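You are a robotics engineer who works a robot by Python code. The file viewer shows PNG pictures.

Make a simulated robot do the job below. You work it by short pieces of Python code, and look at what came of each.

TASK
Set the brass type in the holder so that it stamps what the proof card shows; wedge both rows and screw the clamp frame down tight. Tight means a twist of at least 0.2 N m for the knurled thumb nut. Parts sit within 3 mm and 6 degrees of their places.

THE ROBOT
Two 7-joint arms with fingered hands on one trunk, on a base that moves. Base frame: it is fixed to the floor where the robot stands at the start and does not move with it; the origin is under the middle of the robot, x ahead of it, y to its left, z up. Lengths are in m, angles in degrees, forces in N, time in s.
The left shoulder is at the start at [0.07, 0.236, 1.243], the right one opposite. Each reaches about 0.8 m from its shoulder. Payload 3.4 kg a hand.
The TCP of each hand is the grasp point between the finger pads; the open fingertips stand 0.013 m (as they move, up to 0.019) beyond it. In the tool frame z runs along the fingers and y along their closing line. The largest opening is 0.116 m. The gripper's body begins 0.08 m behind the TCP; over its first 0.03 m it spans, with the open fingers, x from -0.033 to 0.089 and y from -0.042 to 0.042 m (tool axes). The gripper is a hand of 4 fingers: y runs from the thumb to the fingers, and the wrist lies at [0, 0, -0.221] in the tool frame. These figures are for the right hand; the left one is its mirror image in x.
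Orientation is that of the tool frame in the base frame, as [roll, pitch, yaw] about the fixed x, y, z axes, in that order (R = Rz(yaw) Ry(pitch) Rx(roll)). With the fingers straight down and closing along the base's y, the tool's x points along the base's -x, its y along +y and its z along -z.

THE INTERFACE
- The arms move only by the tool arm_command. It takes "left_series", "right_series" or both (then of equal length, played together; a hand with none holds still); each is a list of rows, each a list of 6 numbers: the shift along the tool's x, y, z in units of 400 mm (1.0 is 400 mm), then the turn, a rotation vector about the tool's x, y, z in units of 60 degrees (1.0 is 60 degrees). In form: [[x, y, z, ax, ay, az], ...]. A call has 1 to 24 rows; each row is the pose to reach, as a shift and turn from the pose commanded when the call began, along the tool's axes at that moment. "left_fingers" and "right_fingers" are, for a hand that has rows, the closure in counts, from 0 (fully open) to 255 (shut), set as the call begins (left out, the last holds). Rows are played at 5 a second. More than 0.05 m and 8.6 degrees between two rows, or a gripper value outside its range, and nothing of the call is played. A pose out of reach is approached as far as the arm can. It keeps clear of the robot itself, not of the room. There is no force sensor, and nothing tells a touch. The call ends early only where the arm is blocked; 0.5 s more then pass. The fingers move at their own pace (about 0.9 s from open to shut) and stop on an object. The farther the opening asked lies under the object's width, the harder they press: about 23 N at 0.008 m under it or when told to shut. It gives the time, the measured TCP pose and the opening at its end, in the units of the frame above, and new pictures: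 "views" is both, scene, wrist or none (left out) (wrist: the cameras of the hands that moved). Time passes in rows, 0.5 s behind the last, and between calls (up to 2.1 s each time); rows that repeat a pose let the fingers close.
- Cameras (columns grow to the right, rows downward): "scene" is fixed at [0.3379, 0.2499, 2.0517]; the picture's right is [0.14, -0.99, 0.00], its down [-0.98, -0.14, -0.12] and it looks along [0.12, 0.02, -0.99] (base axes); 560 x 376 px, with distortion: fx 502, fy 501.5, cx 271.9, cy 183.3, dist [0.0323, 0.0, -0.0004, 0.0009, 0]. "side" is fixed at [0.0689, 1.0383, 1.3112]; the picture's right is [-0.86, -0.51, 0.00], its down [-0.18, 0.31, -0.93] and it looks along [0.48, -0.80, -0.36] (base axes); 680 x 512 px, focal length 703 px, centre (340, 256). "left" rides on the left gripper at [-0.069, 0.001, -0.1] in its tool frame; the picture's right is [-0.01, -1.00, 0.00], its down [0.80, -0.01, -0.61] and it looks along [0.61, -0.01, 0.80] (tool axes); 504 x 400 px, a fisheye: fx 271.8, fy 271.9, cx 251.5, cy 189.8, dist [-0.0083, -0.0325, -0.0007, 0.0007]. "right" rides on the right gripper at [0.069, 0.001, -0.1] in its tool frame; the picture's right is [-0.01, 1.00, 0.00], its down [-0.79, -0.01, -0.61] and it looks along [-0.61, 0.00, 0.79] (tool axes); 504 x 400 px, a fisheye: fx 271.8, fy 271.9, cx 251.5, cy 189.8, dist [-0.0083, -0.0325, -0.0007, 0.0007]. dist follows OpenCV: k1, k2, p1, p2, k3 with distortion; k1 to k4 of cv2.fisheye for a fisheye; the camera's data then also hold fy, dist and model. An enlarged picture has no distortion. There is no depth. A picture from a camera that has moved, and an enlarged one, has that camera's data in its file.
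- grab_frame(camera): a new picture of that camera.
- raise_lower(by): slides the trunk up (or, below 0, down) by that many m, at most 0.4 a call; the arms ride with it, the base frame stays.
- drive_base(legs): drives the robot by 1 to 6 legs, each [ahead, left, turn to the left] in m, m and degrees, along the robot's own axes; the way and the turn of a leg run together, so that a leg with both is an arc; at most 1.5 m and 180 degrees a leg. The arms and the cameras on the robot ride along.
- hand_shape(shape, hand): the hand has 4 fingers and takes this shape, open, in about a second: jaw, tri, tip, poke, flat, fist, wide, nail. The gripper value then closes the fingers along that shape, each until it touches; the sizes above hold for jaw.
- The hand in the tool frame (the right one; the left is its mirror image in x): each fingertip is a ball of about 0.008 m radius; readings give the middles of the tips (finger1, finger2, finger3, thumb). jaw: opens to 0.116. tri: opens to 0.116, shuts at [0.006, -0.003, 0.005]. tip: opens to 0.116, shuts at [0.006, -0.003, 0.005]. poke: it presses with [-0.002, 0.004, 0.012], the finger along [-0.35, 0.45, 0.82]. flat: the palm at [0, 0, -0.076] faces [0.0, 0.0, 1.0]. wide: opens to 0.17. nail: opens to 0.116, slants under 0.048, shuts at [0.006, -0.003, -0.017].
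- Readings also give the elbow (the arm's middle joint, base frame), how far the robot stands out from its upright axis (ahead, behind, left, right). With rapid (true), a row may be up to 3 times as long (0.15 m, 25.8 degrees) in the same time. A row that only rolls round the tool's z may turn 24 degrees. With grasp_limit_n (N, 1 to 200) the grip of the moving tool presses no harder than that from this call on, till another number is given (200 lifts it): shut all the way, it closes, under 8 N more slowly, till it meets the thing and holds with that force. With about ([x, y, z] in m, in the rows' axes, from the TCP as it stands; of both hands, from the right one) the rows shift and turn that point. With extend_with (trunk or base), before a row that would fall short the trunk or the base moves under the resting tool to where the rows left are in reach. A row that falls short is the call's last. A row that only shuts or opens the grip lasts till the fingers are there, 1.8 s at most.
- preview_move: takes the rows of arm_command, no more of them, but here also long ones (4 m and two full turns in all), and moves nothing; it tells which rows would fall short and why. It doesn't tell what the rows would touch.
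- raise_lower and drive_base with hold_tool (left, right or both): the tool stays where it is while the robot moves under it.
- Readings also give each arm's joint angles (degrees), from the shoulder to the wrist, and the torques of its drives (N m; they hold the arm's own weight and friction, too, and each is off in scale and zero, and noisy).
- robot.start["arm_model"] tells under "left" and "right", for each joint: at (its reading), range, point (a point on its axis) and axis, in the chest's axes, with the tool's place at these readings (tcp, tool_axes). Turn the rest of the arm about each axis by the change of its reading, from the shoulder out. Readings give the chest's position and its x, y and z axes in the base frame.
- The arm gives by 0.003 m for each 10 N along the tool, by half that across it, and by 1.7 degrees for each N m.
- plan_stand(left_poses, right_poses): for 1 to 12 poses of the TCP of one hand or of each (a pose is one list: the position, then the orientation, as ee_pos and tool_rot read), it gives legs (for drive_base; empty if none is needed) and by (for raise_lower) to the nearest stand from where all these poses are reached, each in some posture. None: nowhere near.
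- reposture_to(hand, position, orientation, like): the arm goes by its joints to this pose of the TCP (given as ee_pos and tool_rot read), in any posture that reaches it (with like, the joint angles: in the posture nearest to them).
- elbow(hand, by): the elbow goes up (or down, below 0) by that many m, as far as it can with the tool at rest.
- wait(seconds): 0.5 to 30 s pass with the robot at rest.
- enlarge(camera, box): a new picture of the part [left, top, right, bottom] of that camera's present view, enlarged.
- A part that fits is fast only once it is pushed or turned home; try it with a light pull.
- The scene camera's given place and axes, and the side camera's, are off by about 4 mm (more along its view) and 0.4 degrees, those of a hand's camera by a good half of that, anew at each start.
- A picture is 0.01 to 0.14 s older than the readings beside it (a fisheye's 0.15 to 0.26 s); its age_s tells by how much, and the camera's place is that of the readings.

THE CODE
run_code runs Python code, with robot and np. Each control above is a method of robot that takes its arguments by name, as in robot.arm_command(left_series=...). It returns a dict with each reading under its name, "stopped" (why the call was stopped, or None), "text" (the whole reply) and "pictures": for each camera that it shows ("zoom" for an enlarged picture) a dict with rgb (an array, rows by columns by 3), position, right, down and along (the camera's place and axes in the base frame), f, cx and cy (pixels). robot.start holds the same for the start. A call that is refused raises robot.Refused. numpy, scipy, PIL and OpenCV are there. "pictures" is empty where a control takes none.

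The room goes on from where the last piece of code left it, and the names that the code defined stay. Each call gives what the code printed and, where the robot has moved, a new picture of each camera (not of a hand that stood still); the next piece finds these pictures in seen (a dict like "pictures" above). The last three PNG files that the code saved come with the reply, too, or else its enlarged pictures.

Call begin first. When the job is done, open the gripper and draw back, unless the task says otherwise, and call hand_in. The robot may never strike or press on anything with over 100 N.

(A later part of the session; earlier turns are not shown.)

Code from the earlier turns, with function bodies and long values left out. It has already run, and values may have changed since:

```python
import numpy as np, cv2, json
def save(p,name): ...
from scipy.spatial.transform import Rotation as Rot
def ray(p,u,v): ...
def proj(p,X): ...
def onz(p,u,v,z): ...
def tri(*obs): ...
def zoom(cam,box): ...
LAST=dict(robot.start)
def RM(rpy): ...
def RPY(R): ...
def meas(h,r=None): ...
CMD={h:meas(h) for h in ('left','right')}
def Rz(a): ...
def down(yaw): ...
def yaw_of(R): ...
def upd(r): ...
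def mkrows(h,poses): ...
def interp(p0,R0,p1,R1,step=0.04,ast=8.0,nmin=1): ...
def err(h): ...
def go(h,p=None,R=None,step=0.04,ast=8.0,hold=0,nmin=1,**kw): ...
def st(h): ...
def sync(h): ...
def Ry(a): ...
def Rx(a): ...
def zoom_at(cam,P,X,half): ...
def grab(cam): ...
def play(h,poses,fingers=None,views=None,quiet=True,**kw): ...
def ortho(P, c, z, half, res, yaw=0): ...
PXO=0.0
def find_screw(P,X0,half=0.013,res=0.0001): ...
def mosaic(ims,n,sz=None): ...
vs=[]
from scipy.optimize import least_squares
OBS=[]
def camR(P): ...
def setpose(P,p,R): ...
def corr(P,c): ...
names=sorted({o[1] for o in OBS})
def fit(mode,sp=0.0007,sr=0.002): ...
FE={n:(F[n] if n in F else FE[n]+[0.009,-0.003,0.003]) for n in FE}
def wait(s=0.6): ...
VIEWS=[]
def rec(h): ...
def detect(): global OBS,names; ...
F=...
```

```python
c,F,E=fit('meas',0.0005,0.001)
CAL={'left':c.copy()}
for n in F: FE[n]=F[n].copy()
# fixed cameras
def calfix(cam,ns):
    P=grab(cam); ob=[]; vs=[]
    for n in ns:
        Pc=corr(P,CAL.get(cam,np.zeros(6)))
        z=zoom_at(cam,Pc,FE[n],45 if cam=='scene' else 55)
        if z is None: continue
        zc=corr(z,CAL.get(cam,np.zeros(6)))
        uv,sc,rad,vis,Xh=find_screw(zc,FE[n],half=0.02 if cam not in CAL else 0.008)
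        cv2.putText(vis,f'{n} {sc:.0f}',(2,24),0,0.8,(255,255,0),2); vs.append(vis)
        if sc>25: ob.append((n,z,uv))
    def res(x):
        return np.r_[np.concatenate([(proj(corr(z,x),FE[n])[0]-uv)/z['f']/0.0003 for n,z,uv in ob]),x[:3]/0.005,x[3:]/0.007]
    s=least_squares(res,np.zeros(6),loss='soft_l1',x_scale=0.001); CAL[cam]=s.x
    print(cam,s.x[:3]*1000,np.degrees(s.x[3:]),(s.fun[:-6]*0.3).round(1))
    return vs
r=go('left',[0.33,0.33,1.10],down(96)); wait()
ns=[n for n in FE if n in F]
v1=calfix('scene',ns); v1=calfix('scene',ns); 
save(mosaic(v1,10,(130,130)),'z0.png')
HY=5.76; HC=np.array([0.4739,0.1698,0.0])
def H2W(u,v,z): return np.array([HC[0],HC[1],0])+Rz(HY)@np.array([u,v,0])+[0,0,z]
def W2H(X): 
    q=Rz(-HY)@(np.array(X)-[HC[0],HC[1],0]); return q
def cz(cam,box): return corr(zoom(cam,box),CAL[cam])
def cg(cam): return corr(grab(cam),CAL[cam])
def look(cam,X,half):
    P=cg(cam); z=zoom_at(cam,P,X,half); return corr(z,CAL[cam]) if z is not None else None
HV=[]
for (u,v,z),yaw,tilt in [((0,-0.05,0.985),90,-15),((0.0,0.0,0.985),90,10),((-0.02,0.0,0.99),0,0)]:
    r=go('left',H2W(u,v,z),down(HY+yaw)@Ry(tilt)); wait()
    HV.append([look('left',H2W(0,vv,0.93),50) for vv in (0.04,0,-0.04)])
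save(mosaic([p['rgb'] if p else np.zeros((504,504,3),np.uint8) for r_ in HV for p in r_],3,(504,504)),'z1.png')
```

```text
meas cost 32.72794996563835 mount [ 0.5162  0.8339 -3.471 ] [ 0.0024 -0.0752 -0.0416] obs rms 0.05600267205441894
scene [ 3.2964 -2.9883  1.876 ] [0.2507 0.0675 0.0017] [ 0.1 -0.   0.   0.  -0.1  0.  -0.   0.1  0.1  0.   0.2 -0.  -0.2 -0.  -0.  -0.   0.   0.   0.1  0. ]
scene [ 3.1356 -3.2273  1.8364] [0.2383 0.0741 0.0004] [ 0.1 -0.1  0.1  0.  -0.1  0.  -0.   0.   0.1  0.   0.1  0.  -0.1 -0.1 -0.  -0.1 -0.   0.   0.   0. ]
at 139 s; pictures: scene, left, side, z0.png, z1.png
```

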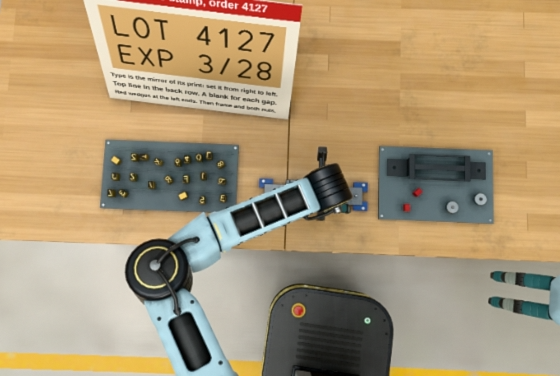

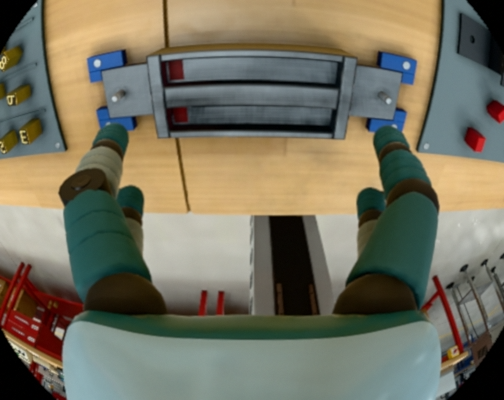

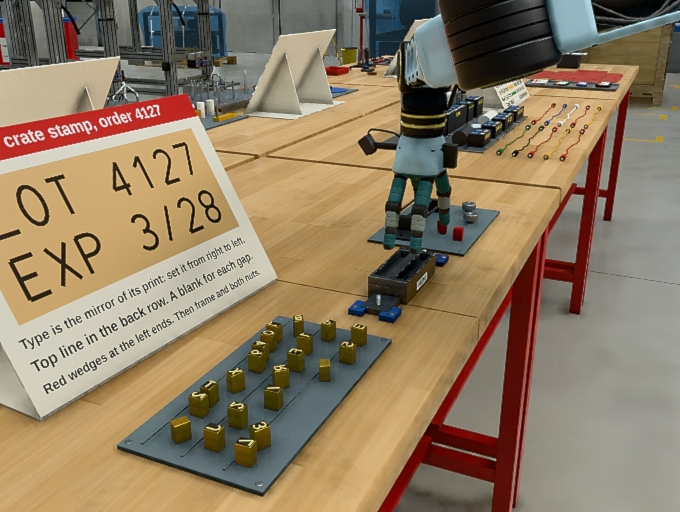

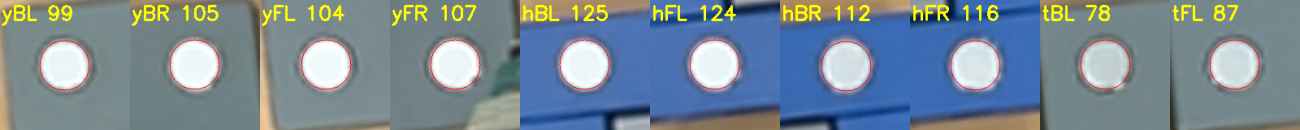

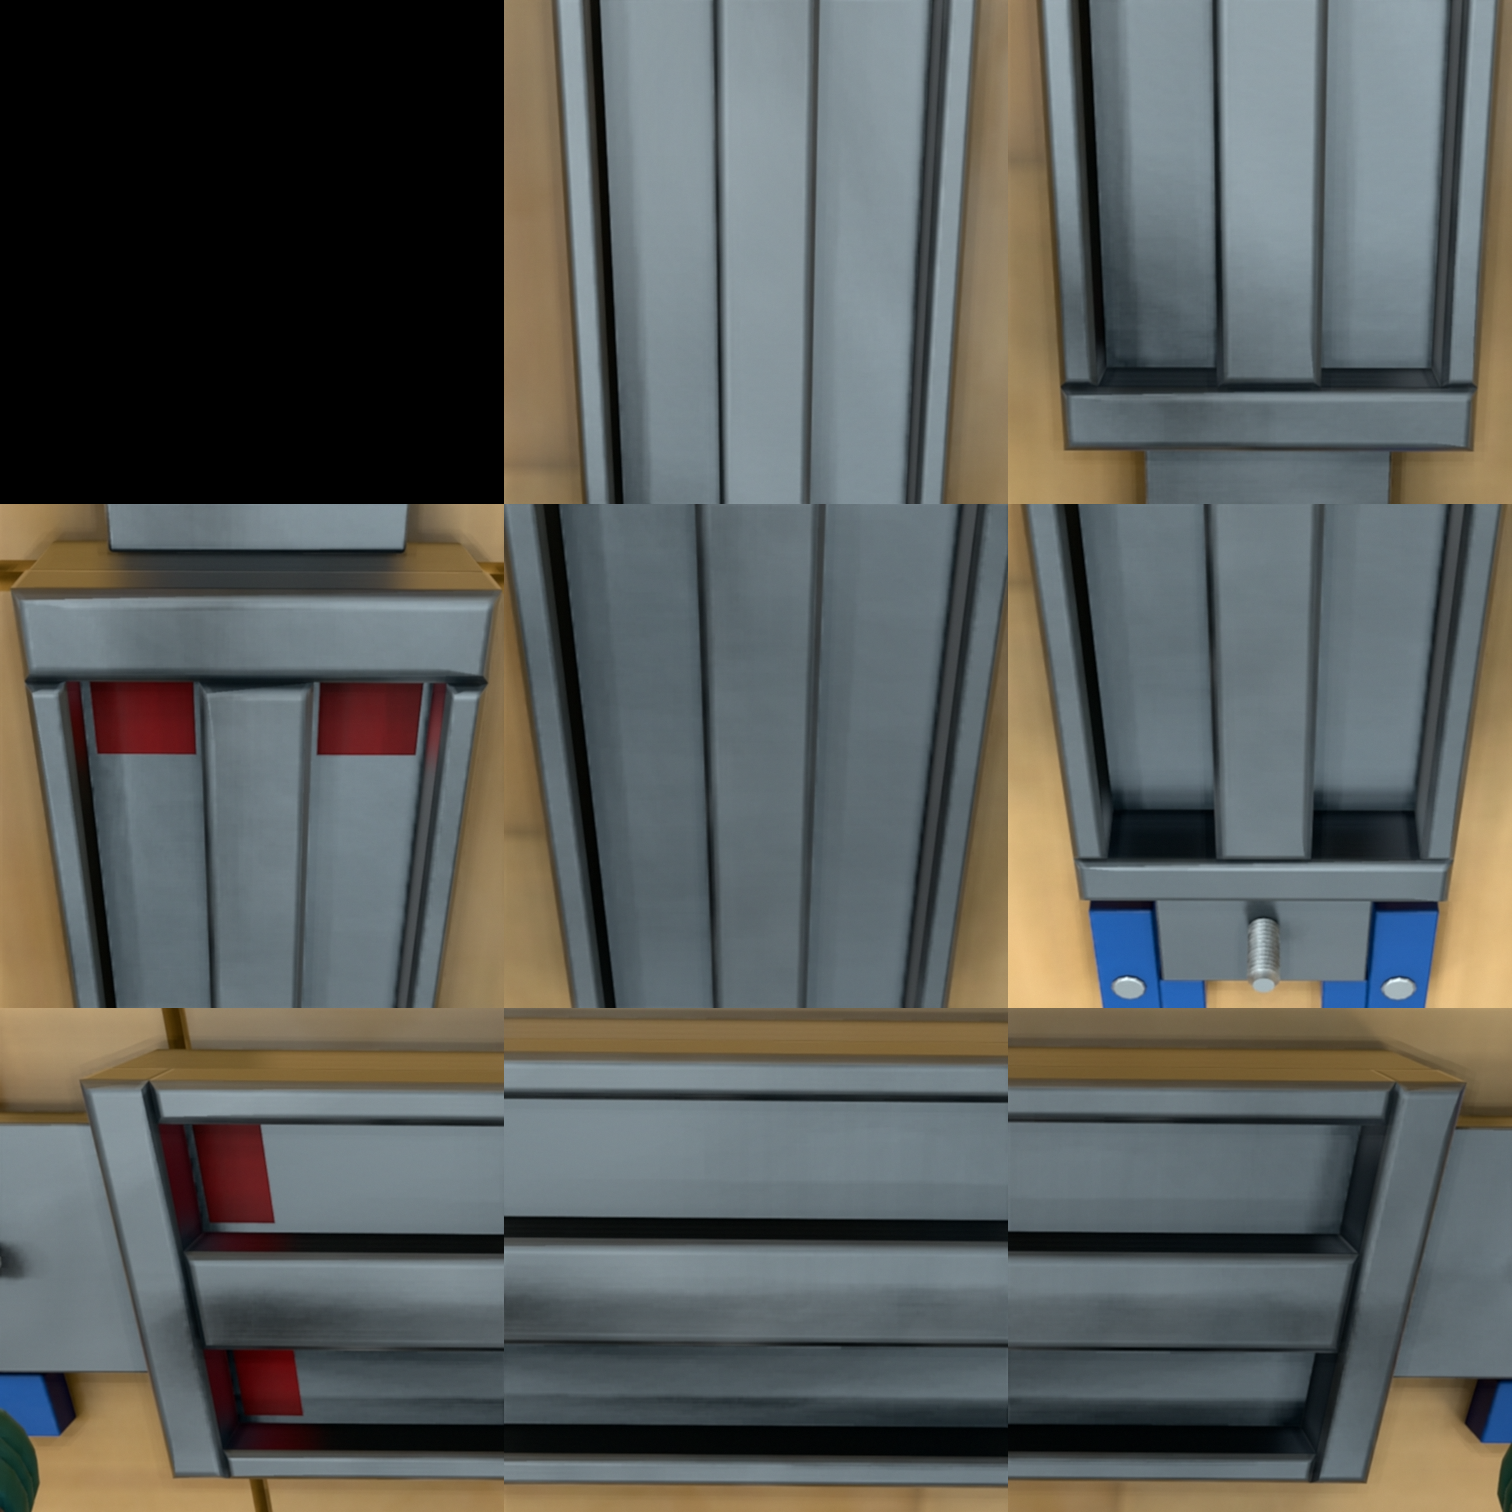

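```python
A2=lambda u,v:(HV[0][2],u-1008,v); B0=lambda u,v:(HV[1][0],u,v-504); B2=lambda u,v:(HV[1][2],u-1008,v-504); C0=lambda u,v:(HV[2][0],u,v-1008); C2=lambda u,v:(HV[2][2],u-1008,v-1008)
def T(n,*o):
    X,e=tri(*o); print(n,(W2H(X)*1000).round(1),(np.array(e)*1000).round(2)); return X
T('redB fr',B0(318,755),C0(274,1222)); T('redF fr',B0(97,753),C0(302,1415))
T('floorB fr',B2(1313,811),C2(1340,1234),A2(1322,369)); T('floorF fr',B2(1112,810),C2(1303,1428),A2(1107,368))
T('FL',B0(13,594),C0(173,1477)); T('BL',B0(500,592),C0(81,1081)); T('FR',B2(1085,900),C2(1366,1481),A2(1066,449)); T('BR',B2(1446,901),C2(1465,1083),A2(1472,449))
def grid(im,X,step=0.005,lab=2,frame=W2H):
    im=im.copy(); n,m=im.shape[:2]; a0=frame(X[0,0]); a1=frame(X[-1,-1])
    for k in range(int(np.ceil(a1[0]/step)),int(np.floor(a0[0]/step))+1):
        i=int(round((a0[0]-k*step)/(a0[0]-a1[0])*(n-1)))
        cv2.line(im,(0,i),(12,i),(255,255,0),1); cv2.line(im,(m-12,i),(m,i),(255,255,0),1)
        if k%lab==0: cv2.putText(im,f'{k*step*1000:.0f}',(14,i+4),0,0.4,(255,255,0),1)
    for k in range(int(np.ceil(a1[1]/step)),int(np.floor(a0[1]/step))+1):
        j=int(round((a0[1]-k*step)/(a0[1]-a1[1])*(m-1)))
        cv2.line(im,(j,0),(j,12),(255,255,0),1); cv2.line(im,(j,n-12),(j,n),(255,255,0),1)
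        if k%lab==0: cv2.putText(im,f'{k*step*1000:.0f}',(j-8,24),0,0.4,(255,255,0),1)
    return im
r=go('left',[0.33,0.33,1.10],down(50)); wait()
v1=calfix('side',['yBL','yFL','yBR','yFR','hBL','hFL','hFR','tBL','tFL']);v1=calfix('side',['yBL','yFL','yBR','yFR','hBL','hFL','hFR','tBL','tFL'])
save(mosaic(v1,10,(130,130)),'z0.png')
```

```text
redB fr [  8.7  42.4 921.6] [0.34 0.34]
redF fr [-22.6  42.5 921.3] [0.29 0.29]
floorB fr [  8.  -55.8 923. ] [0.41 0.73 0.55]
floorF fr [-23.5 -56.1 922.4] [0.42 0.77 0.75]
FL [-28.8  62.6 933. ] [0.27 0.27]
BL [ 28.9  62.8 932.4] [0.33 0.33]
FR [-27.8 -64.8 933.8] [0.25 0.52 0.3 ]
BR [ 29.2 -64.8 933.6] [0.17 0.41 0.35]
side [2.4805 1.6841 2.5593] [0.0054 0.0828 0.109 ] [-0.1 -0.1  0.1  0.1 -0.  -0.   0.   0.2  0.2  0.2 -0.2 -0.1 -0.  -0.1 -0.  -0.2]
side [2.121  1.7603 2.8745] [0.0085 0.1057 0.096 ] [-0.1 -0.2  0.1  0.1  0.1  0.   0.1  0.3  0.   0.3 -0.2 -0.2  0.1 -0.  -0.1 -0.2]
at 142 s; pictures: scene, left, side, z0.png
```

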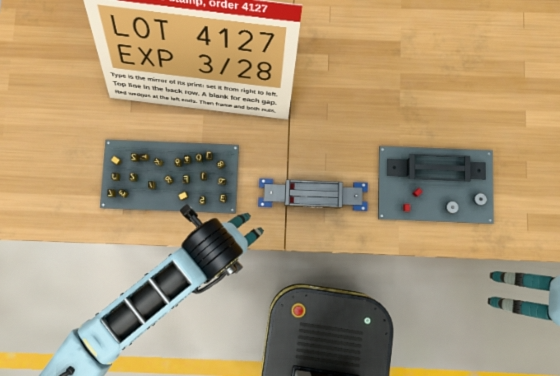

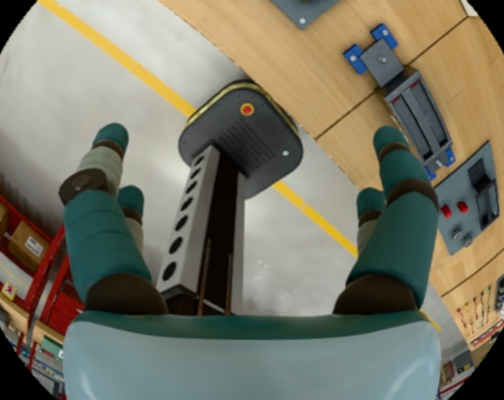

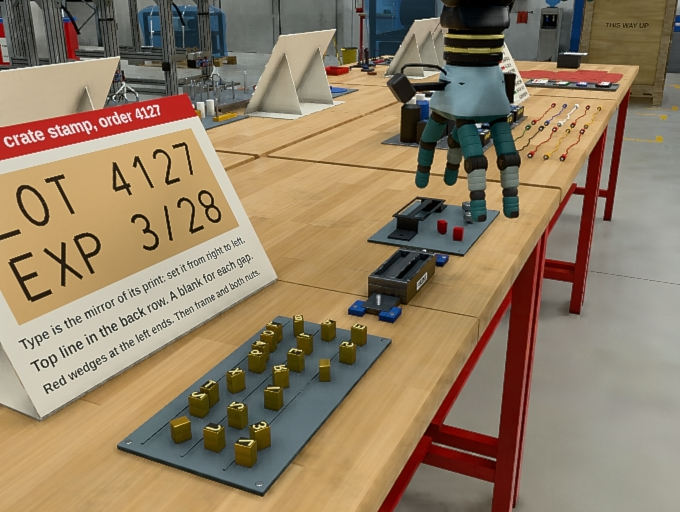

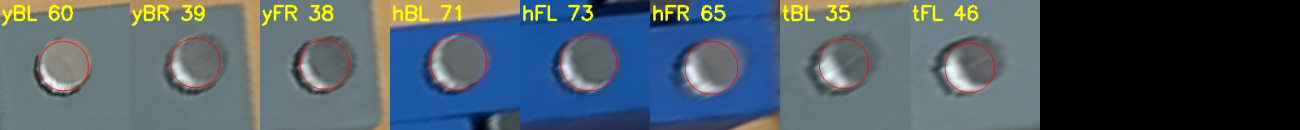

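```python
r=go('left',[0.33,0.22,1.10],down(50)); wait()
S1=cz('scene',[100,135,175,215]); S2=cz('scene',[165,135,245,215])
D1=cz('side',[160,380,280,480]); D2=cz('side',[240,305,370,400])
ims=[]
for z in (0.927,0.929,0.931):
    a,X=ortho(S1,[0.445,0.60],z,0.065,0.00025,HY); b,_=ortho(D1,[0.445,0.60],z,0.065,0.00025,HY)
    ims.append(np.dstack([a[...,0],b[...,0],b[...,0]]))
save(np.hstack(ims),'z0.png')
a,X1=ortho(S1,[0.455,0.575],0.929,0.075,0.0002,HY); b,X2=ortho(S2,[0.47,0.426],0.929,0.075,0.0002,HY)
save(np.hstack([grid(a,X1),grid(b,X2)]),'z1.png')
```

```text
at 143 s; pictures: scene, left, side, z0.png, z1.png
```

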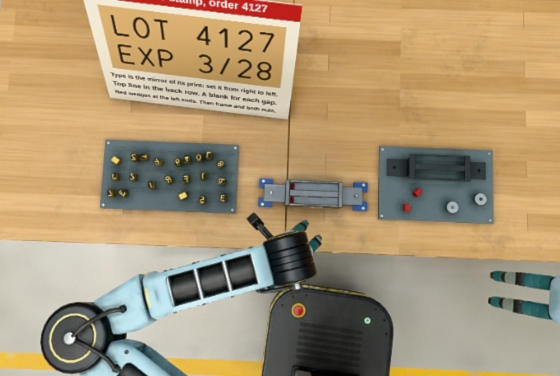

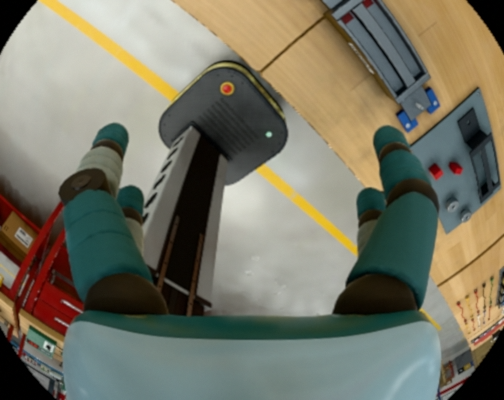

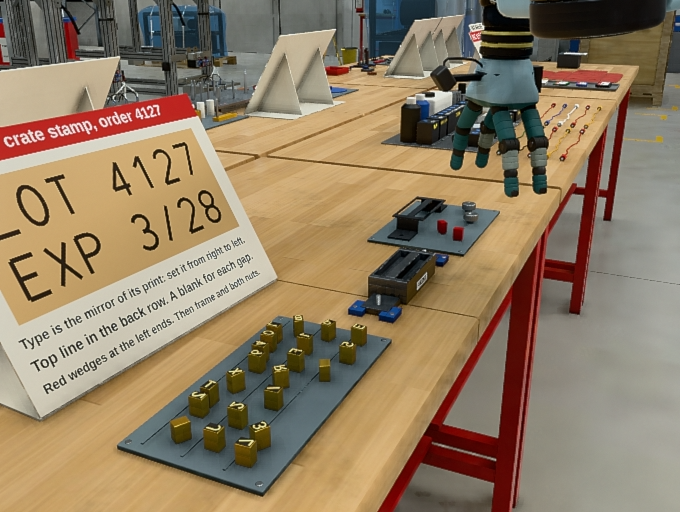

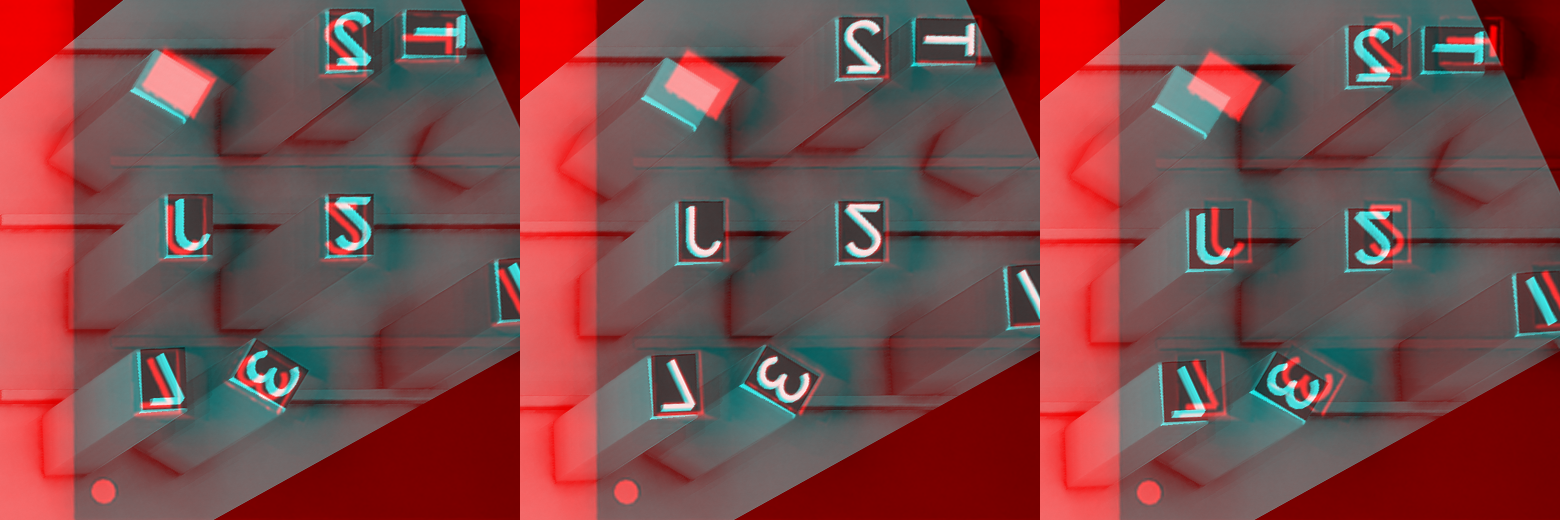

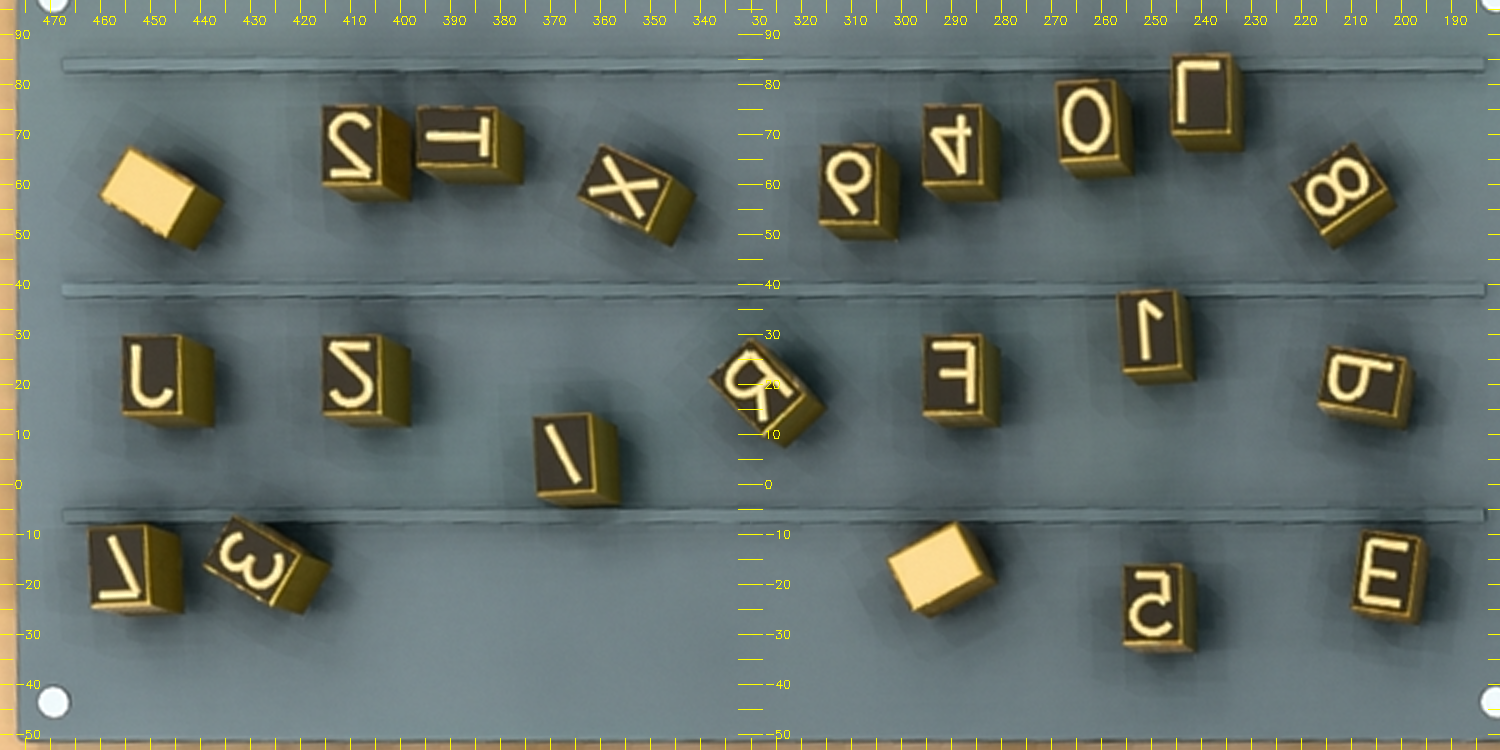

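```python
r=go('left',H2W(0,0.0,1.0),down(HY+90)@Ry(-25),fingers=219); wait(); st('left')
def toolortho(P,h,x,res=0.0002):
    p,R=meas(h)
    ys=np.arange(0.07,-0.07,-res); zs=np.arange(0.025,-0.06,-res)
    Z,Y=np.meshgrid(zs,ys,indexing='ij')
    X=p+np.stack([np.full(Y.shape,x),Y,Z],-1)@R.T
    uv=proj(P,X.reshape(-1,3)).reshape(*Y.shape,2).astype(np.float32)
    return cv2.remap(P['rgb'],uv[...,0],uv[...,1],cv2.INTER_CUBIC)
Z=cz('left',[130,90,380,290]); im=Z['rgb'].copy()
p,R=meas('left'); print(LAST['left_fingertips'])
def circ(im,P,X,rad,col=(255,0,0)):
    d=X-P['position']; L=np.linalg.norm(d); d/=L; a=np.cross(d,[0.3,0.5,0.8]); a/=np.linalg.norm(a); b=np.cross(d,a)
    t=np.linspace(0,2*np.pi,60)[:,None]; s=im.shape[1]/P['rgb'].shape[1]
    uv=proj(P,X+rad*(np.cos(t)*a+np.sin(t)*b))*s
    cv2.polylines(im,[(uv*16).astype(np.int32)],True,col,1,cv2.LINE_AA,4)
im=cv2.resize(im,None,fx=2,fy=2,interpolation=cv2.INTER_CUBIC)
for t in LAST['left_fingertips']: circ(im,Z,p+R@np.array(t),0.008)
save(im,'z0.png')
# side look with the scene/side cams
a=look('side',p,50); save(a,'z1.png')
for d in [(0.001,0,0),(0.001,0,0),(0.001,0,0),(-0.001,0,0),(-0.001,0,0),(0,0.001,0),(0,0.001,0),(0,-0.001,0),(0,0,-0.001),(0,0,-0.001),(0.0005,0,0),(0.0005,0,0)]:
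    p0=meas('left')[0]
    go('left',CMD['left'][0]+d); wait(0.5)
    z=look('left',FE['hFR'],30); uv,sc,rad,vis,Xh=find_screw(z,FE['hFR'],half=0.008)
    print(np.array(d)*1000,((meas('left')[0]-p0)*1000).round(1),err('left')[0].round(1),'seen',((Xh-FE['hFR'])*1000).round(1),round(sc))
```

```text
left t 146.1 pos [0.4726 0.1674 1.0022] yaw 95.5 err [-1.3 -2.4  2.2] [ 0.1 -0.2 -0.2] gap 0.0167 J [70.7, 25.1, -90.2, 86.0, -116.6, 103.7, 67.7]
[[-0.0189, 0.0164, 0.005], [0.0188, 0.0159, 0.0054], [0.0196, -0.0172, 0.005], [-0.0196, -0.0156, 0.0046]]
[1. 0. 0.] [ 0.8 -0.1  0.8] [-1.5 -2.5  3. ] seen [-0.6 -1.3  0. ] 107
[1. 0. 0.] [ 1.2  0.5 -0.9] [-1.3 -2.   2.1] seen [-0.2  0.3  0. ] 98
[1. 0. 0.] [ 1.2 -1.1 -0.3] [-1.1 -3.1  1.8] seen [-1.  -0.2  0. ] 103
[-1.  0.  0.] [-1.3  1.6 -1.9] [-1.4 -1.5 -0.1] seen [-0.4 -0.6  0. ] 112
[-1.  0.  0.] [-0.8 -1.   0.6] [-1.2 -2.5  0.5] seen [1.  0.3 0. ] 109
[0. 1. 0.] [-1.3 -0.1  0.3] [-2.5 -3.6  0.8] seen [ 0.2 -0.6  0. ] 113
[0. 1. 0.] [0.1 0.4 0.5] [-2.4 -4.2  1.3] seen [ 0.2 -0.4  0. ] 114
[ 0. -1.  0.] [ 0.7  0.4 -0.4] [-1.7 -2.8  0.9] seen [ 0.  -0.8  0. ] 104
[ 0.  0. -1.] [-0.1  0.4 -2. ] [-1.8 -2.4 -0.1] seen [-0.2 -0.8  0. ] 104
[ 0.  0. -1.] [ 0.3  1.2 -1.7] [-1.5 -1.2 -0.8] seen [ 0.5 -1.3  0. ] 107
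[0.5 0.  0. ] [0.  0.1 0. ] [-2.  -1.1 -0.8] seen [ 0.5 -1.3  0. ] 108
[0.5 0.  0. ] [ 1.2 -0.3  2.4] [-1.3 -1.4  1.6] seen [ 0.4 -1.6  0. ] 105
at 159 s; pictures: scene, left, side, z0.png, z1.png
```

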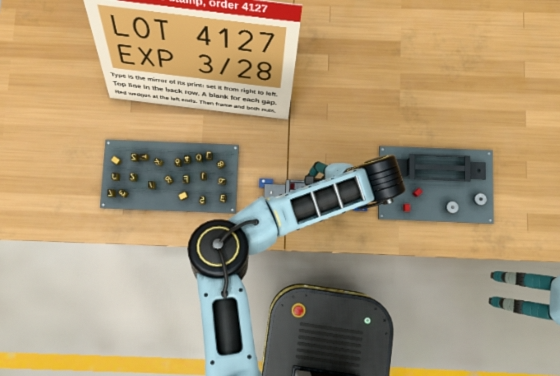

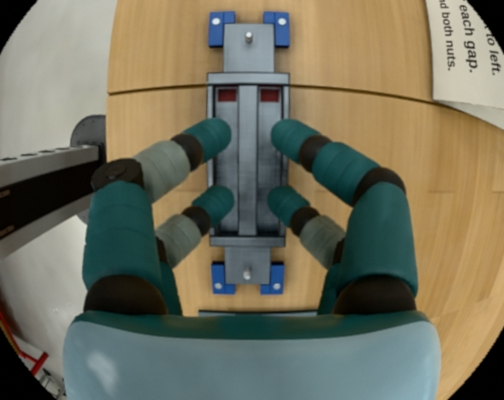

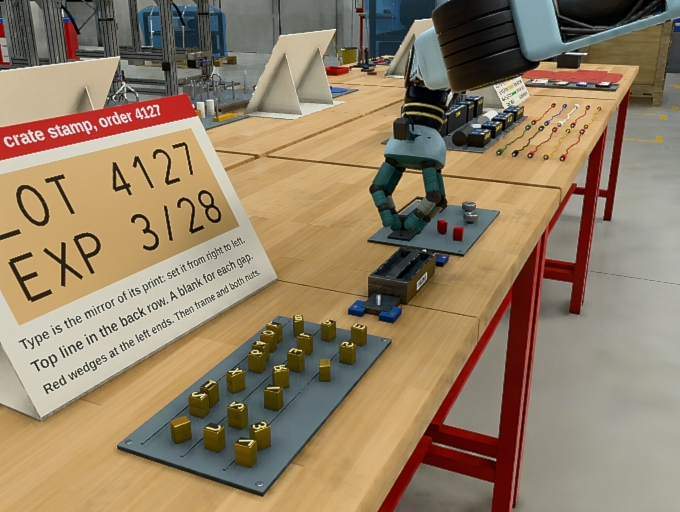

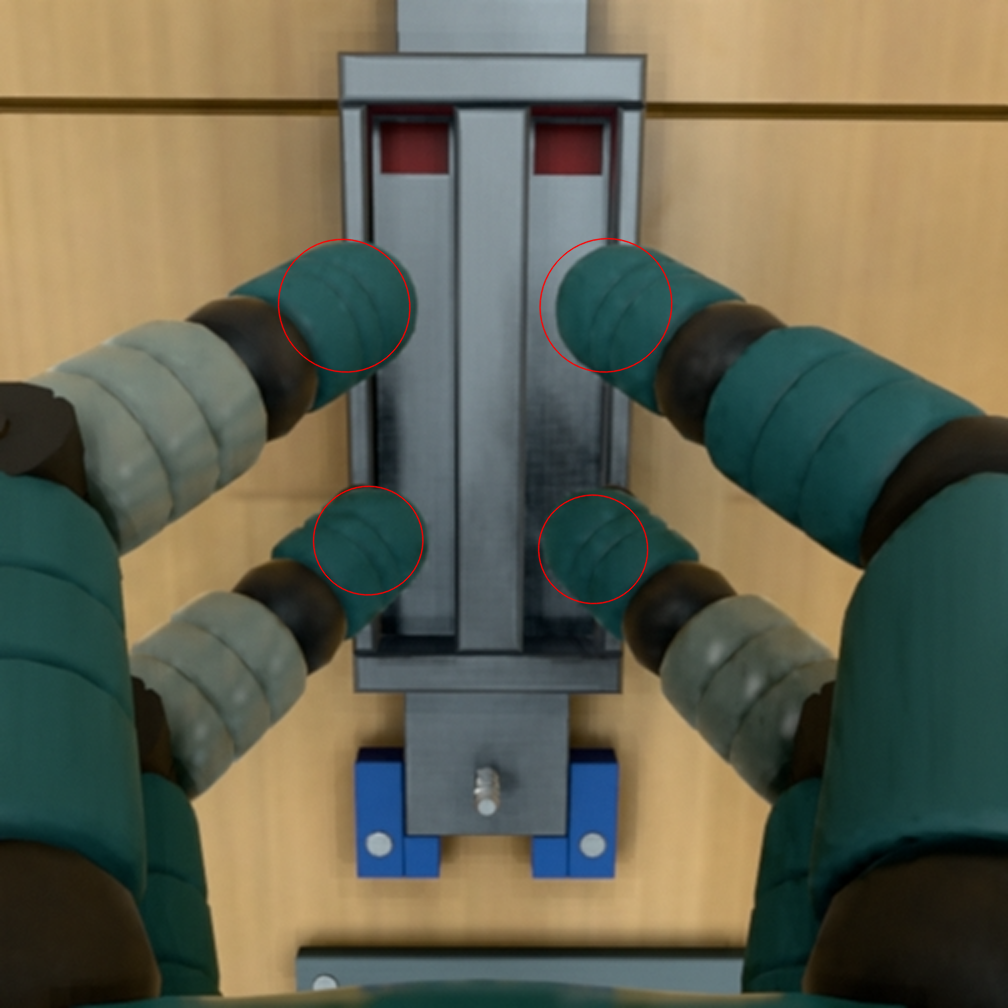

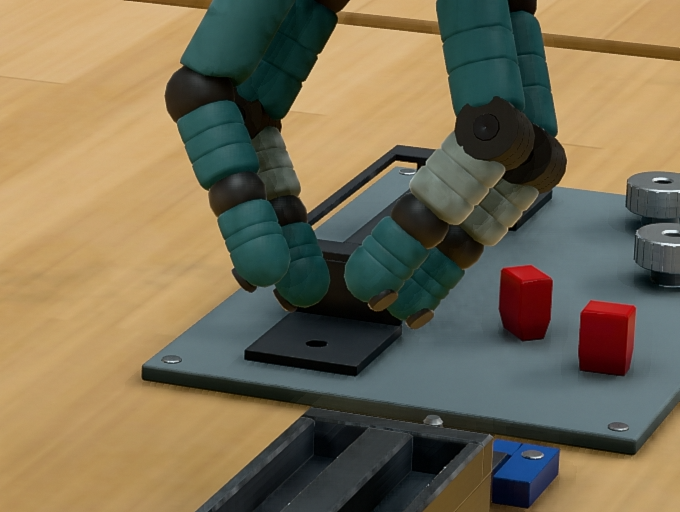

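```python
from scipy.ndimage import map_coordinates, gaussian_filter1d
def shifted(P,d,dyaw=0,about=None):
    R=camR(P); p=np.array(P['position'])
    if dyaw: 
        p=about+Rz(dyaw)@(p-about); R=Rz(dyaw)@R
    return setpose(P,p+d,R)
def sample(img,uv):
    return cv2.remap(img,uv[...,0].astype(np.float32),uv[...,1].astype(np.float32),cv2.INTER_LINEAR,borderValue=0)
HW,HL,HZ=0.0286,0.0638,0.9333
def holder_pts():
    pts=[];nr=[]
    for s in (1,-1):
        for v in np.arange(-0.061,0.0611,0.002): pts.append(H2W(s*HW,v,HZ)); nr.append(Rz(HY)@[s,0,0])
        for u in np.r_[np.arange(0.0205,0.027,0.0005),-np.arange(0.0205,0.027,0.0005)]: pts.append(H2W(u,s*HL,HZ)); nr.append(Rz(HY)@[0,s,0])
    return np.array(pts),np.array(nr)
def loc_holder(P,vis=False,prior=0.0015):
    pts,nr=holder_pts(); img=cv2.GaussianBlur(P['rgb'].astype(np.float32),(0,0),0.7); H_,W_=img.shape[:2]
    x=np.zeros(4); ab=np.array(P['position'])
    for rng in (0.004,0.002):
        Q=shifted(P,x[:3],x[3]*1000*0.2,ab)
        t=np.arange(-rng-0.001,rng+0.00101,0.0001)
        X=pts[:,None]+nr[:,None]*t[None,:,None]
        uv=proj(Q,X.reshape(-1,3)).reshape(len(pts),len(t),2)
        ok=(uv[...,0].min(1)>1)&(uv[...,0].max(1)<W_-2)&(uv[...,1].min(1)>1)&(uv[...,1].max(1)<H_-2)
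        c=sample(img,uv); f=(c[...,0]-c[...,2]); 
        g=gaussian_filter1d(f,2.0,axis=1,order=1); g[:,:10]=0; g[:,-10:]=0
        j=g.argmax(1); I=np.arange(len(pts))
        ci=c[I,np.clip(j-10,0,len(t)-1)]; co=c[I,np.clip(j+10,0,len(t)-1)]
        good=ok&(g[I,j]>2.0)&((co[:,0]-co[:,2])>30)&((ci[:,0]-ci[:,2])<15)&((ci[:,1]-ci[:,0])<0.33*ci[:,1])&(ci[:,1]>45)
        Uv=uv[I,j][good]; p_=pts[good]; n_=nr[good]
        dcam=np.stack([(Uv[:,0]-P['cx'])/P['f'],(Uv[:,1]-P['cy'])/P['f'],np.ones(len(Uv))],1)
        def res(x):
            Q=shifted(P,x[:3],x[3]*1000*0.2,ab); d=dcam@camR(Q).T; o=Q['position']
            Y=o+d*((HZ-o[2])/d[:,2])[:,None]
            return np.r_[((Y-p_)*n_).sum(1)/0.00015,x[:3]/prior,x[3]/0.001]
        s=least_squares(res,x,loss='cauchy',x_scale=0.001); x=s.x
    inl=np.abs(s.fun[:-4])<2; nend=int((inl&(np.abs(n_@(Rz(HY)@[0,1,0]))>0.5)).sum())
    info=dict(n=int(inl.sum()),nend=nend,dyaw=x[3]*200,rms=float(np.sqrt(np.mean(s.fun[:-4][inl]**2))*0.15))
    if vis:
        im=P['rgb'].copy()
        for (u,v),k in zip(Uv,inl): cv2.circle(im,(int(round(u)),int(round(v))),1,(0,255,0) if k else (255,0,0),-1)
        info['im']=im
    return x[:3],info
Hv=lambda d:(Rz(-HY)@np.array(d)*1000).round(2)
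for d in [(0,0,0),(0.001,0,0),(0.001,0,0),(0.001,0,0),(-0.001,0,0),(-0.001,0,0),(0,0.001,0),(0,0.001,0),(0,-0.001,0),(0,0,-0.001),(0,0,-0.001),(0.0005,0,0),(0.0005,0,0),(0,0,0),(0,0,0),(0,0,-0.01),(0,0,-0.005),(0,0,-0.005)]:
    go('left',CMD['left'][0]+Rz(HY)@d); wait(0.5)
    Z=cz('left',[140,50,360,270]); dd,info=loc_holder(Z,True); im=info.pop('im')
    print(np.array(d)*1000,'read err',Hv(err('left')[0]/1000),'vis corr',Hv(dd),'true err',Hv(err('left')[0]/1000+dd),{k:round(v,2) for k,v in info.items()},LAST['chest position'])
save(im,'z0.png')
```

```text
[0 0 0] read err [-1.42 -1.16  1.6 ] vis corr [0.02 2.23 1.  ] true err [-1.4   1.06  2.6 ] {'n': 109, 'nend': 50, 'dyaw': np.float64(-0.03), 'rms': 0.12} [0.0038, -0.0014, 1.3485]
[1. 0. 0.] read err [-2.42 -1.16  1.6 ] vis corr [0.03 2.32 0.97] true err [-2.4   1.15  2.57] {'n': 104, 'nend': 49, 'dyaw': np.float64(-0.02), 'rms': 0.13} [0.0038, -0.0014, 1.3485]
[1. 0. 0.] read err [-0.87 -1.72  1.7 ] vis corr [0.28 0.61 2.06] true err [-0.59 -1.11  3.76] {'n': 107, 'nend': 50, 'dyaw': np.float64(0.03), 'rms': 0.11} [0.0038, -0.0014, 1.3485]
[1. 0. 0.] read err [-1.82 -0.22  0.5 ] vis corr [0.33 0.58 0.13] true err [-1.48  0.36  0.63] {'n': 108, 'nend': 50, 'dyaw': np.float64(-0.03), 'rms': 0.13} [0.0038, -0.0014, 1.3485]
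[-1.  0.  0.] read err [-0.36 -0.67  0.7 ] vis corr [-0.41 -0.86 -0.05] true err [-0.77 -1.52  0.65] {'n': 105, 'nend': 49, 'dyaw': np.float64(-0.04), 'rms': 0.09} [0.0038, -0.0014, 1.3485]
[-1.  0.  0.] read err [-1.58 -0.75 -0.3 ] vis corr [0.49 0.19 1.59] true err [-1.09 -0.55  1.29] {'n': 104, 'nend': 49, 'dyaw': np.float64(-0.05), 'rms': 0.11} [0.0038, -0.0014, 1.3485]
[0. 1. 0.] read err [-1.65 -0.43  0.1 ] vis corr [1.12 1.32 0.73] true err [-0.53  0.88  0.83] {'n': 105, 'nend': 50, 'dyaw': np.float64(0.14), 'rms': 0.12} [0.0038, -0.0014, 1.3485]
[0. 1. 0.] read err [-1.48 -0.75 -0.7 ] vis corr [0.25 0.28 0.36] true err [-1.23 -0.47 -0.34] {'n': 108, 'nend': 50, 'dyaw': np.float64(-0.06), 'rms': 0.13} [0.0038, -0.0014, 1.3485]
[ 0. -1.  0.] read err [-2.5  -1.95  0.4 ] vis corr [ 0.14 -0.36  1.35] true err [-2.36 -2.31  1.75] {'n': 104, 'nend': 50, 'dyaw': np.float64(0.05), 'rms': 0.12} [0.0038, -0.0014, 1.3485]
[ 0.  0. -1.] read err [-0.91 -2.11  1.  ] vis corr [-0.87 -0.08  1.05] true err [-1.79 -2.19  2.05] {'n': 107, 'nend': 50, 'dyaw': np.float64(0.01), 'rms': 0.12} [0.0038, -0.0014, 1.3485]
[ 0.  0. -1.] read err [-0.8  -2.03  2.1 ] vis corr [-0.81 -0.17  1.16] true err [-1.61 -2.2   3.26] {'n': 107, 'nend': 50, 'dyaw': np.float64(0.0), 'rms': 0.11} [0.0038, -0.0014, 1.3485]
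[0.5 0.  0. ] read err [-2.2  -1.93  0.6 ] vis corr [-0.78  0.27  1.02] true err [-2.98 -1.66  1.62] {'n': 105, 'nend': 49, 'dyaw': np.float64(0.02), 'rms': 0.14} [0.0038, -0.0014, 1.3485]
[0.5 0.  0. ] read err [-2.7  -1.93  0.7 ] vis corr [-0.73  0.47  0.69] true err [-3.43 -1.46  1.39] {'n': 107, 'nend': 49, 'dyaw': np.float64(0.0), 'rms': 0.13} [0.0038, -0.0014, 1.3485]
[0 0 0] read err [-2.7  -1.93  0.7 ] vis corr [-0.77  0.45  0.71] true err [-3.47 -1.48  1.41] {'n': 108, 'nend': 50, 'dyaw': np.float64(0.02), 'rms': 0.13} [0.0038, -0.0014, 1.3485]
[0 0 0] read err [-2.7  -1.93  0.7 ] vis corr [-0.79  0.49  0.64] true err [-3.49 -1.44  1.34] {'n': 106, 'nend': 50, 'dyaw': np.float64(0.02), 'rms': 0.14} [0.0038, -0.0014, 1.3485]
[  0.   0. -10.] read err [-2.22 -2.18 -0.2 ] vis corr [0.47 0.58 0.24] true err [-1.75 -1.6   0.04] {'n': 109, 'nend': 50, 'dyaw': np.float64(-0.01), 'rms': 0.13} [0.0038, -0.0014, 1.3485]
[ 0.  0. -5.] read err [-0.01 -1.2   0.1 ] vis corr [0.19 0.81 0.4 ] true err [ 0.18 -0.39  0.5 ] {'n': 111, 'nend': 50, 'dyaw': np.float64(-0.0), 'rms': 0.12} [0.0038, -0.0014, 1.3485]
[ 0.  0. -5.] read err [-1.72 -1.23 -0.3 ] vis corr [0.59 0.54 1.07] true err [-1.13 -0.69  0.77] {'n': 116, 'nend': 51, 'dyaw': np.float64(-0.05), 'rms': 0.13} [0.0038, -0.0014, 1.3485]
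at 176 s; pictures: scene, left, side, z0.png
```

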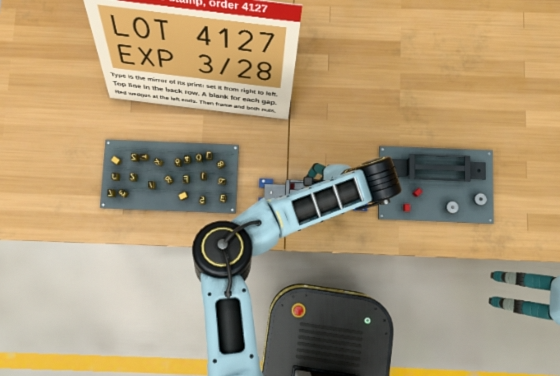

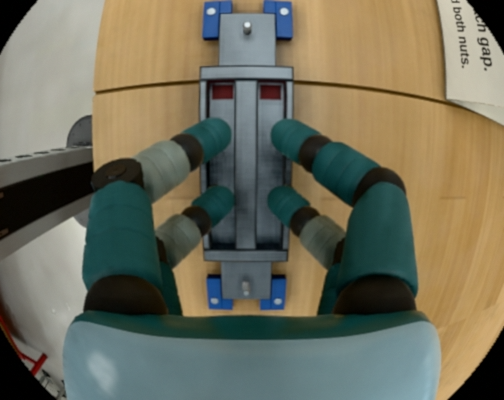

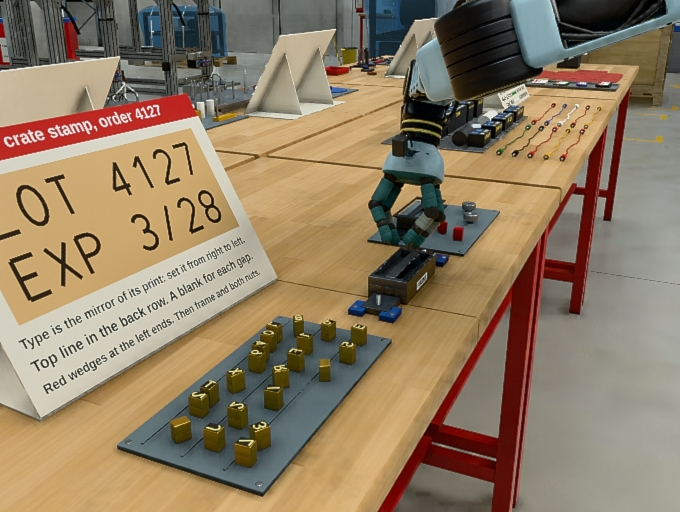

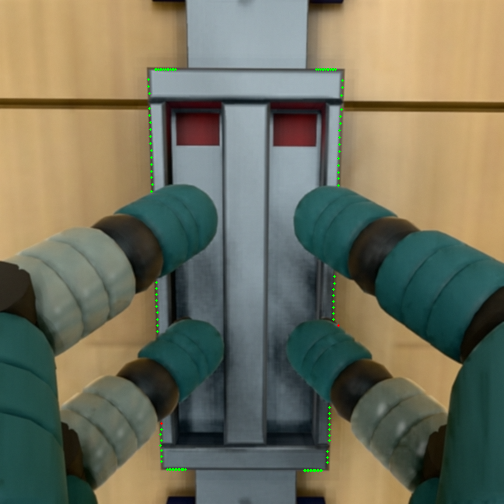

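```python
PF=np.array([0.019,0,0.005])  # far pair pinch point, left hand
def truepinch(off=PF):
    wait(0.5)
    Z=cz('left',[140,50,360,270]); dd,info=loc_holder(Z); p,R=meas('left')
    return p+dd+R@off
def wristnudge(h,d,off=PF,**kw):
    p,R=CMD[h]; w=p+R@np.array([0,0,-0.221]); r=p+R@off-w
    rv=np.cross(r,d)/(r@r); D=Rot.from_rotvec(rv).as_matrix()
    return play(h,[(w+D@(p-w),D@R)],**kw)
def trunk(by):
    r=upd(robot.raise_lower(by=float(by)))
    for h in CMD: CMD[h]=(CMD[h][0]+[0,0,by],CMD[h][1])
    return r
q=truepinch(); print(W2H(q)*1000)
for by in [-0.005,-0.005,0.01,-0.002,-0.002,0.004]:
    trunk(by); q2=truepinch(); print('trunk',by,Hv(q2-q),LAST['left_joint angles'],LAST['chest position']); q=q2
for d in [(1,0,0),(1,0,0),(0.5,0,0),(-0.5,0,0),(-1,0,0),(-1,0,0),(0,1,0),(0,1,0),(0,-1,0),(0,-1,0)]:
    wristnudge('left',Rz(HY)@d/1000); q2=truepinch(); print('wrist',d,Hv(q2-q),LAST['left_joint angles']); q=q2
```

```text
[  2.9962 -14.0316 964.2605]
trunk -0.005 [ 0.1   0.53 -5.7 ] [69.3, 23.8, -92.4, 81.9, -117.8, 99.9, 66.6] [0.0035, -0.0004, 1.3429]
trunk -0.005 [-0.39  1.1  -3.77] [69.1, 23.8, -92.3, 81.9, -118.0, 99.9, 66.5] [0.0046, -0.0001, 1.3388]
trunk 0.01 [ 0.5  -1.95  7.37] [69.3, 23.8, -92.3, 82.0, -117.9, 100.0, 66.5] [0.0034, -0.0004, 1.348]
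trunk -0.002 [-1.39  0.07 -0.39] [69.0, 23.7, -92.4, 81.8, -118.0, 99.8, 66.7] [0.0035, -0.0004, 1.3481]
trunk -0.002 [ 0.49 -0.77 -1.86] [69.4, 23.9, -92.5, 82.2, -117.7, 100.0, 66.7] [0.0036, -0.0013, 1.3439]
trunk 0.004 [-0.83 -0.07  4.54] [69.3, 23.8, -92.4, 82.0, -117.8, 99.9, 66.6] [0.0031, -0.0015, 1.349]
wrist (1, 0, 0) [ 1.2   1.91 -0.54] [69.4, 23.8, -92.4, 81.8, -117.8, 99.9, 66.4]
wrist (1, 0, 0) [ 2.44 -0.18  1.77] [69.4, 23.7, -92.6, 82.0, -118.3, 99.6, 66.3]
wrist (0.5, 0, 0) [ 0.04 -0.58  0.38] [69.4, 23.6, -92.6, 81.9, -118.2, 99.7, 66.3]
wrist (-0.5, 0, 0) [-0.02  0.02  0.02] [69.4, 23.6, -92.6, 81.9, -118.2, 99.7, 66.3]
wrist (-1, 0, 0) [-1.53 -0.08 -2.52] [69.3, 23.5, -92.4, 81.5, -117.7, 99.9, 66.3]
wrist (-1, 0, 0) [-0.61  0.32 -2.05] [69.2, 23.7, -92.4, 81.7, -117.8, 99.9, 66.5]
wrist (0, 1, 0) [ 0.25 -0.11  3.51] [69.3, 23.9, -92.4, 82.0, -117.7, 100.0, 66.4]
wrist (0, 1, 0) [-0.84  1.92  0.86] [69.4, 23.8, -92.5, 82.0, -117.7, 100.5, 66.6]
wrist (0, -1, 0) [-0.79  0.28  0.53] [69.3, 24.1, -92.4, 82.3, -117.6, 100.1, 66.4]
wrist (0, -1, 0) [ 1.09 -2.76 -3.52] [69.3, 23.7, -92.4, 81.6, -117.7, 100.0, 66.3]
at 195 s; pictures: scene, side, 564_zoom.png, 567_zoom.png, 570_zoom.png
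```

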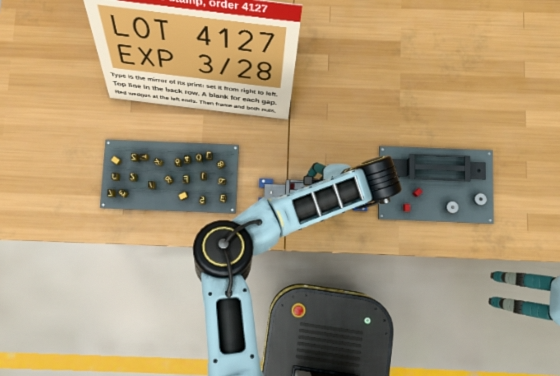

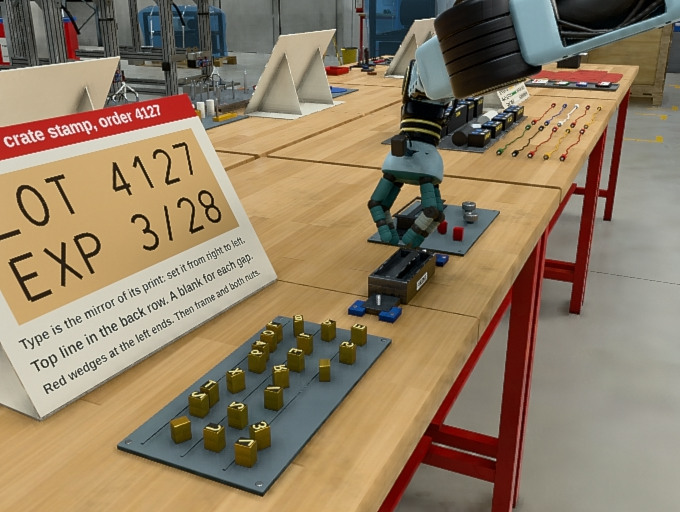

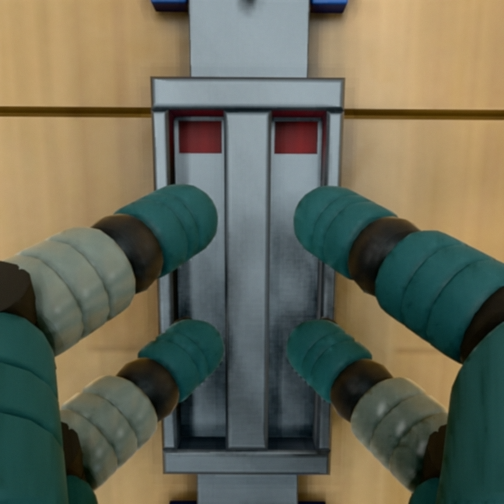

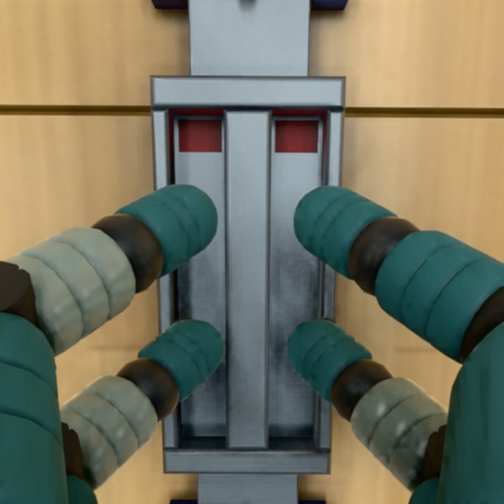

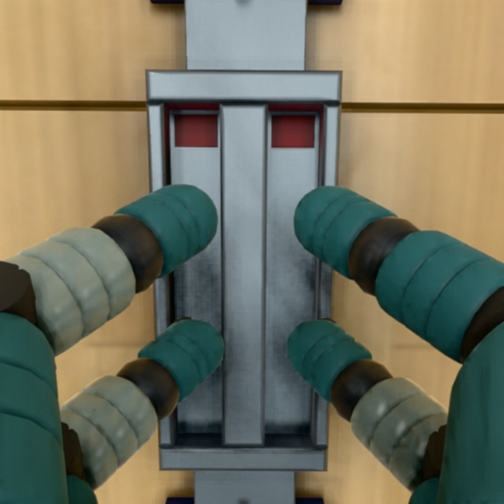

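```python
R0=down(HY+90)@Ry(-25)
base=H2W(0,0,0.982)
go('left',base,R0)
for n,hold in [(1,0),(4,0),(16,0),(1,10)]:
    es=[]
    for k in range(4):
        for dz in (0.006,0):
            go('left',base+[0,0,dz],R0,nmin=n,hold=hold); q=truepinch(); es.append(Hv(q-(CMD['left'][0]+R0@PF)))
    es=np.array(es); print(n,hold,'mean',es.mean(0).round(2),'sd',es.std(0).round(2)); print(es.T)
save(np.zeros((8,8,3),np.uint8),'z0.png')
```

```text
1 0 mean [-1.78 -0.42  1.08] sd [0.41 1.26 0.81]
[[-1.71 -1.94 -2.17 -1.28 -2.06 -1.87 -0.99 -2.2 ]
 [-0.53 -1.06 -1.05  0.37  1.53 -2.11 -1.8   1.25]
 [ 2.21  0.21  0.01  0.98  0.63  0.69  2.25  1.63]]
4 0 mean [-1.35 -0.11  0.8 ] sd [0.83 1.06 0.33]
[[-1.41 -3.   -0.58 -0.82 -1.47 -1.12 -0.28 -2.15]
 [-0.43  0.8   0.92 -0.94  1.01  0.22 -0.12 -2.35]
 [ 0.3   0.64  1.13  1.21  0.72  1.13  0.91  0.34]]
16 0 mean [-1.02 -0.82  0.13] sd [1.   0.7  1.22]
[[-2.72 -1.1   0.21  0.03 -1.13 -1.59 -1.94  0.1 ]
 [-1.81 -1.41 -0.93 -1.24 -0.58  0.23  0.25 -1.06]
 [ 1.91  1.66  1.03 -1.36 -0.3   0.23 -0.66 -1.47]]
1 10 mean [-1.15 -0.27 -0.07] sd [0.46 1.33 0.82]
[[-0.94 -0.27 -1.38 -1.51 -1.89 -1.15 -1.27 -0.8 ]
 [ 0.07 -0.89 -1.87 -2.66  0.03  0.88  1.13  1.12]
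 [-0.36  0.44 -0.73  0.12  0.87 -1.58 -0.41  1.05]]
at 273 s; pictures: scene, left, side, z0.png
```

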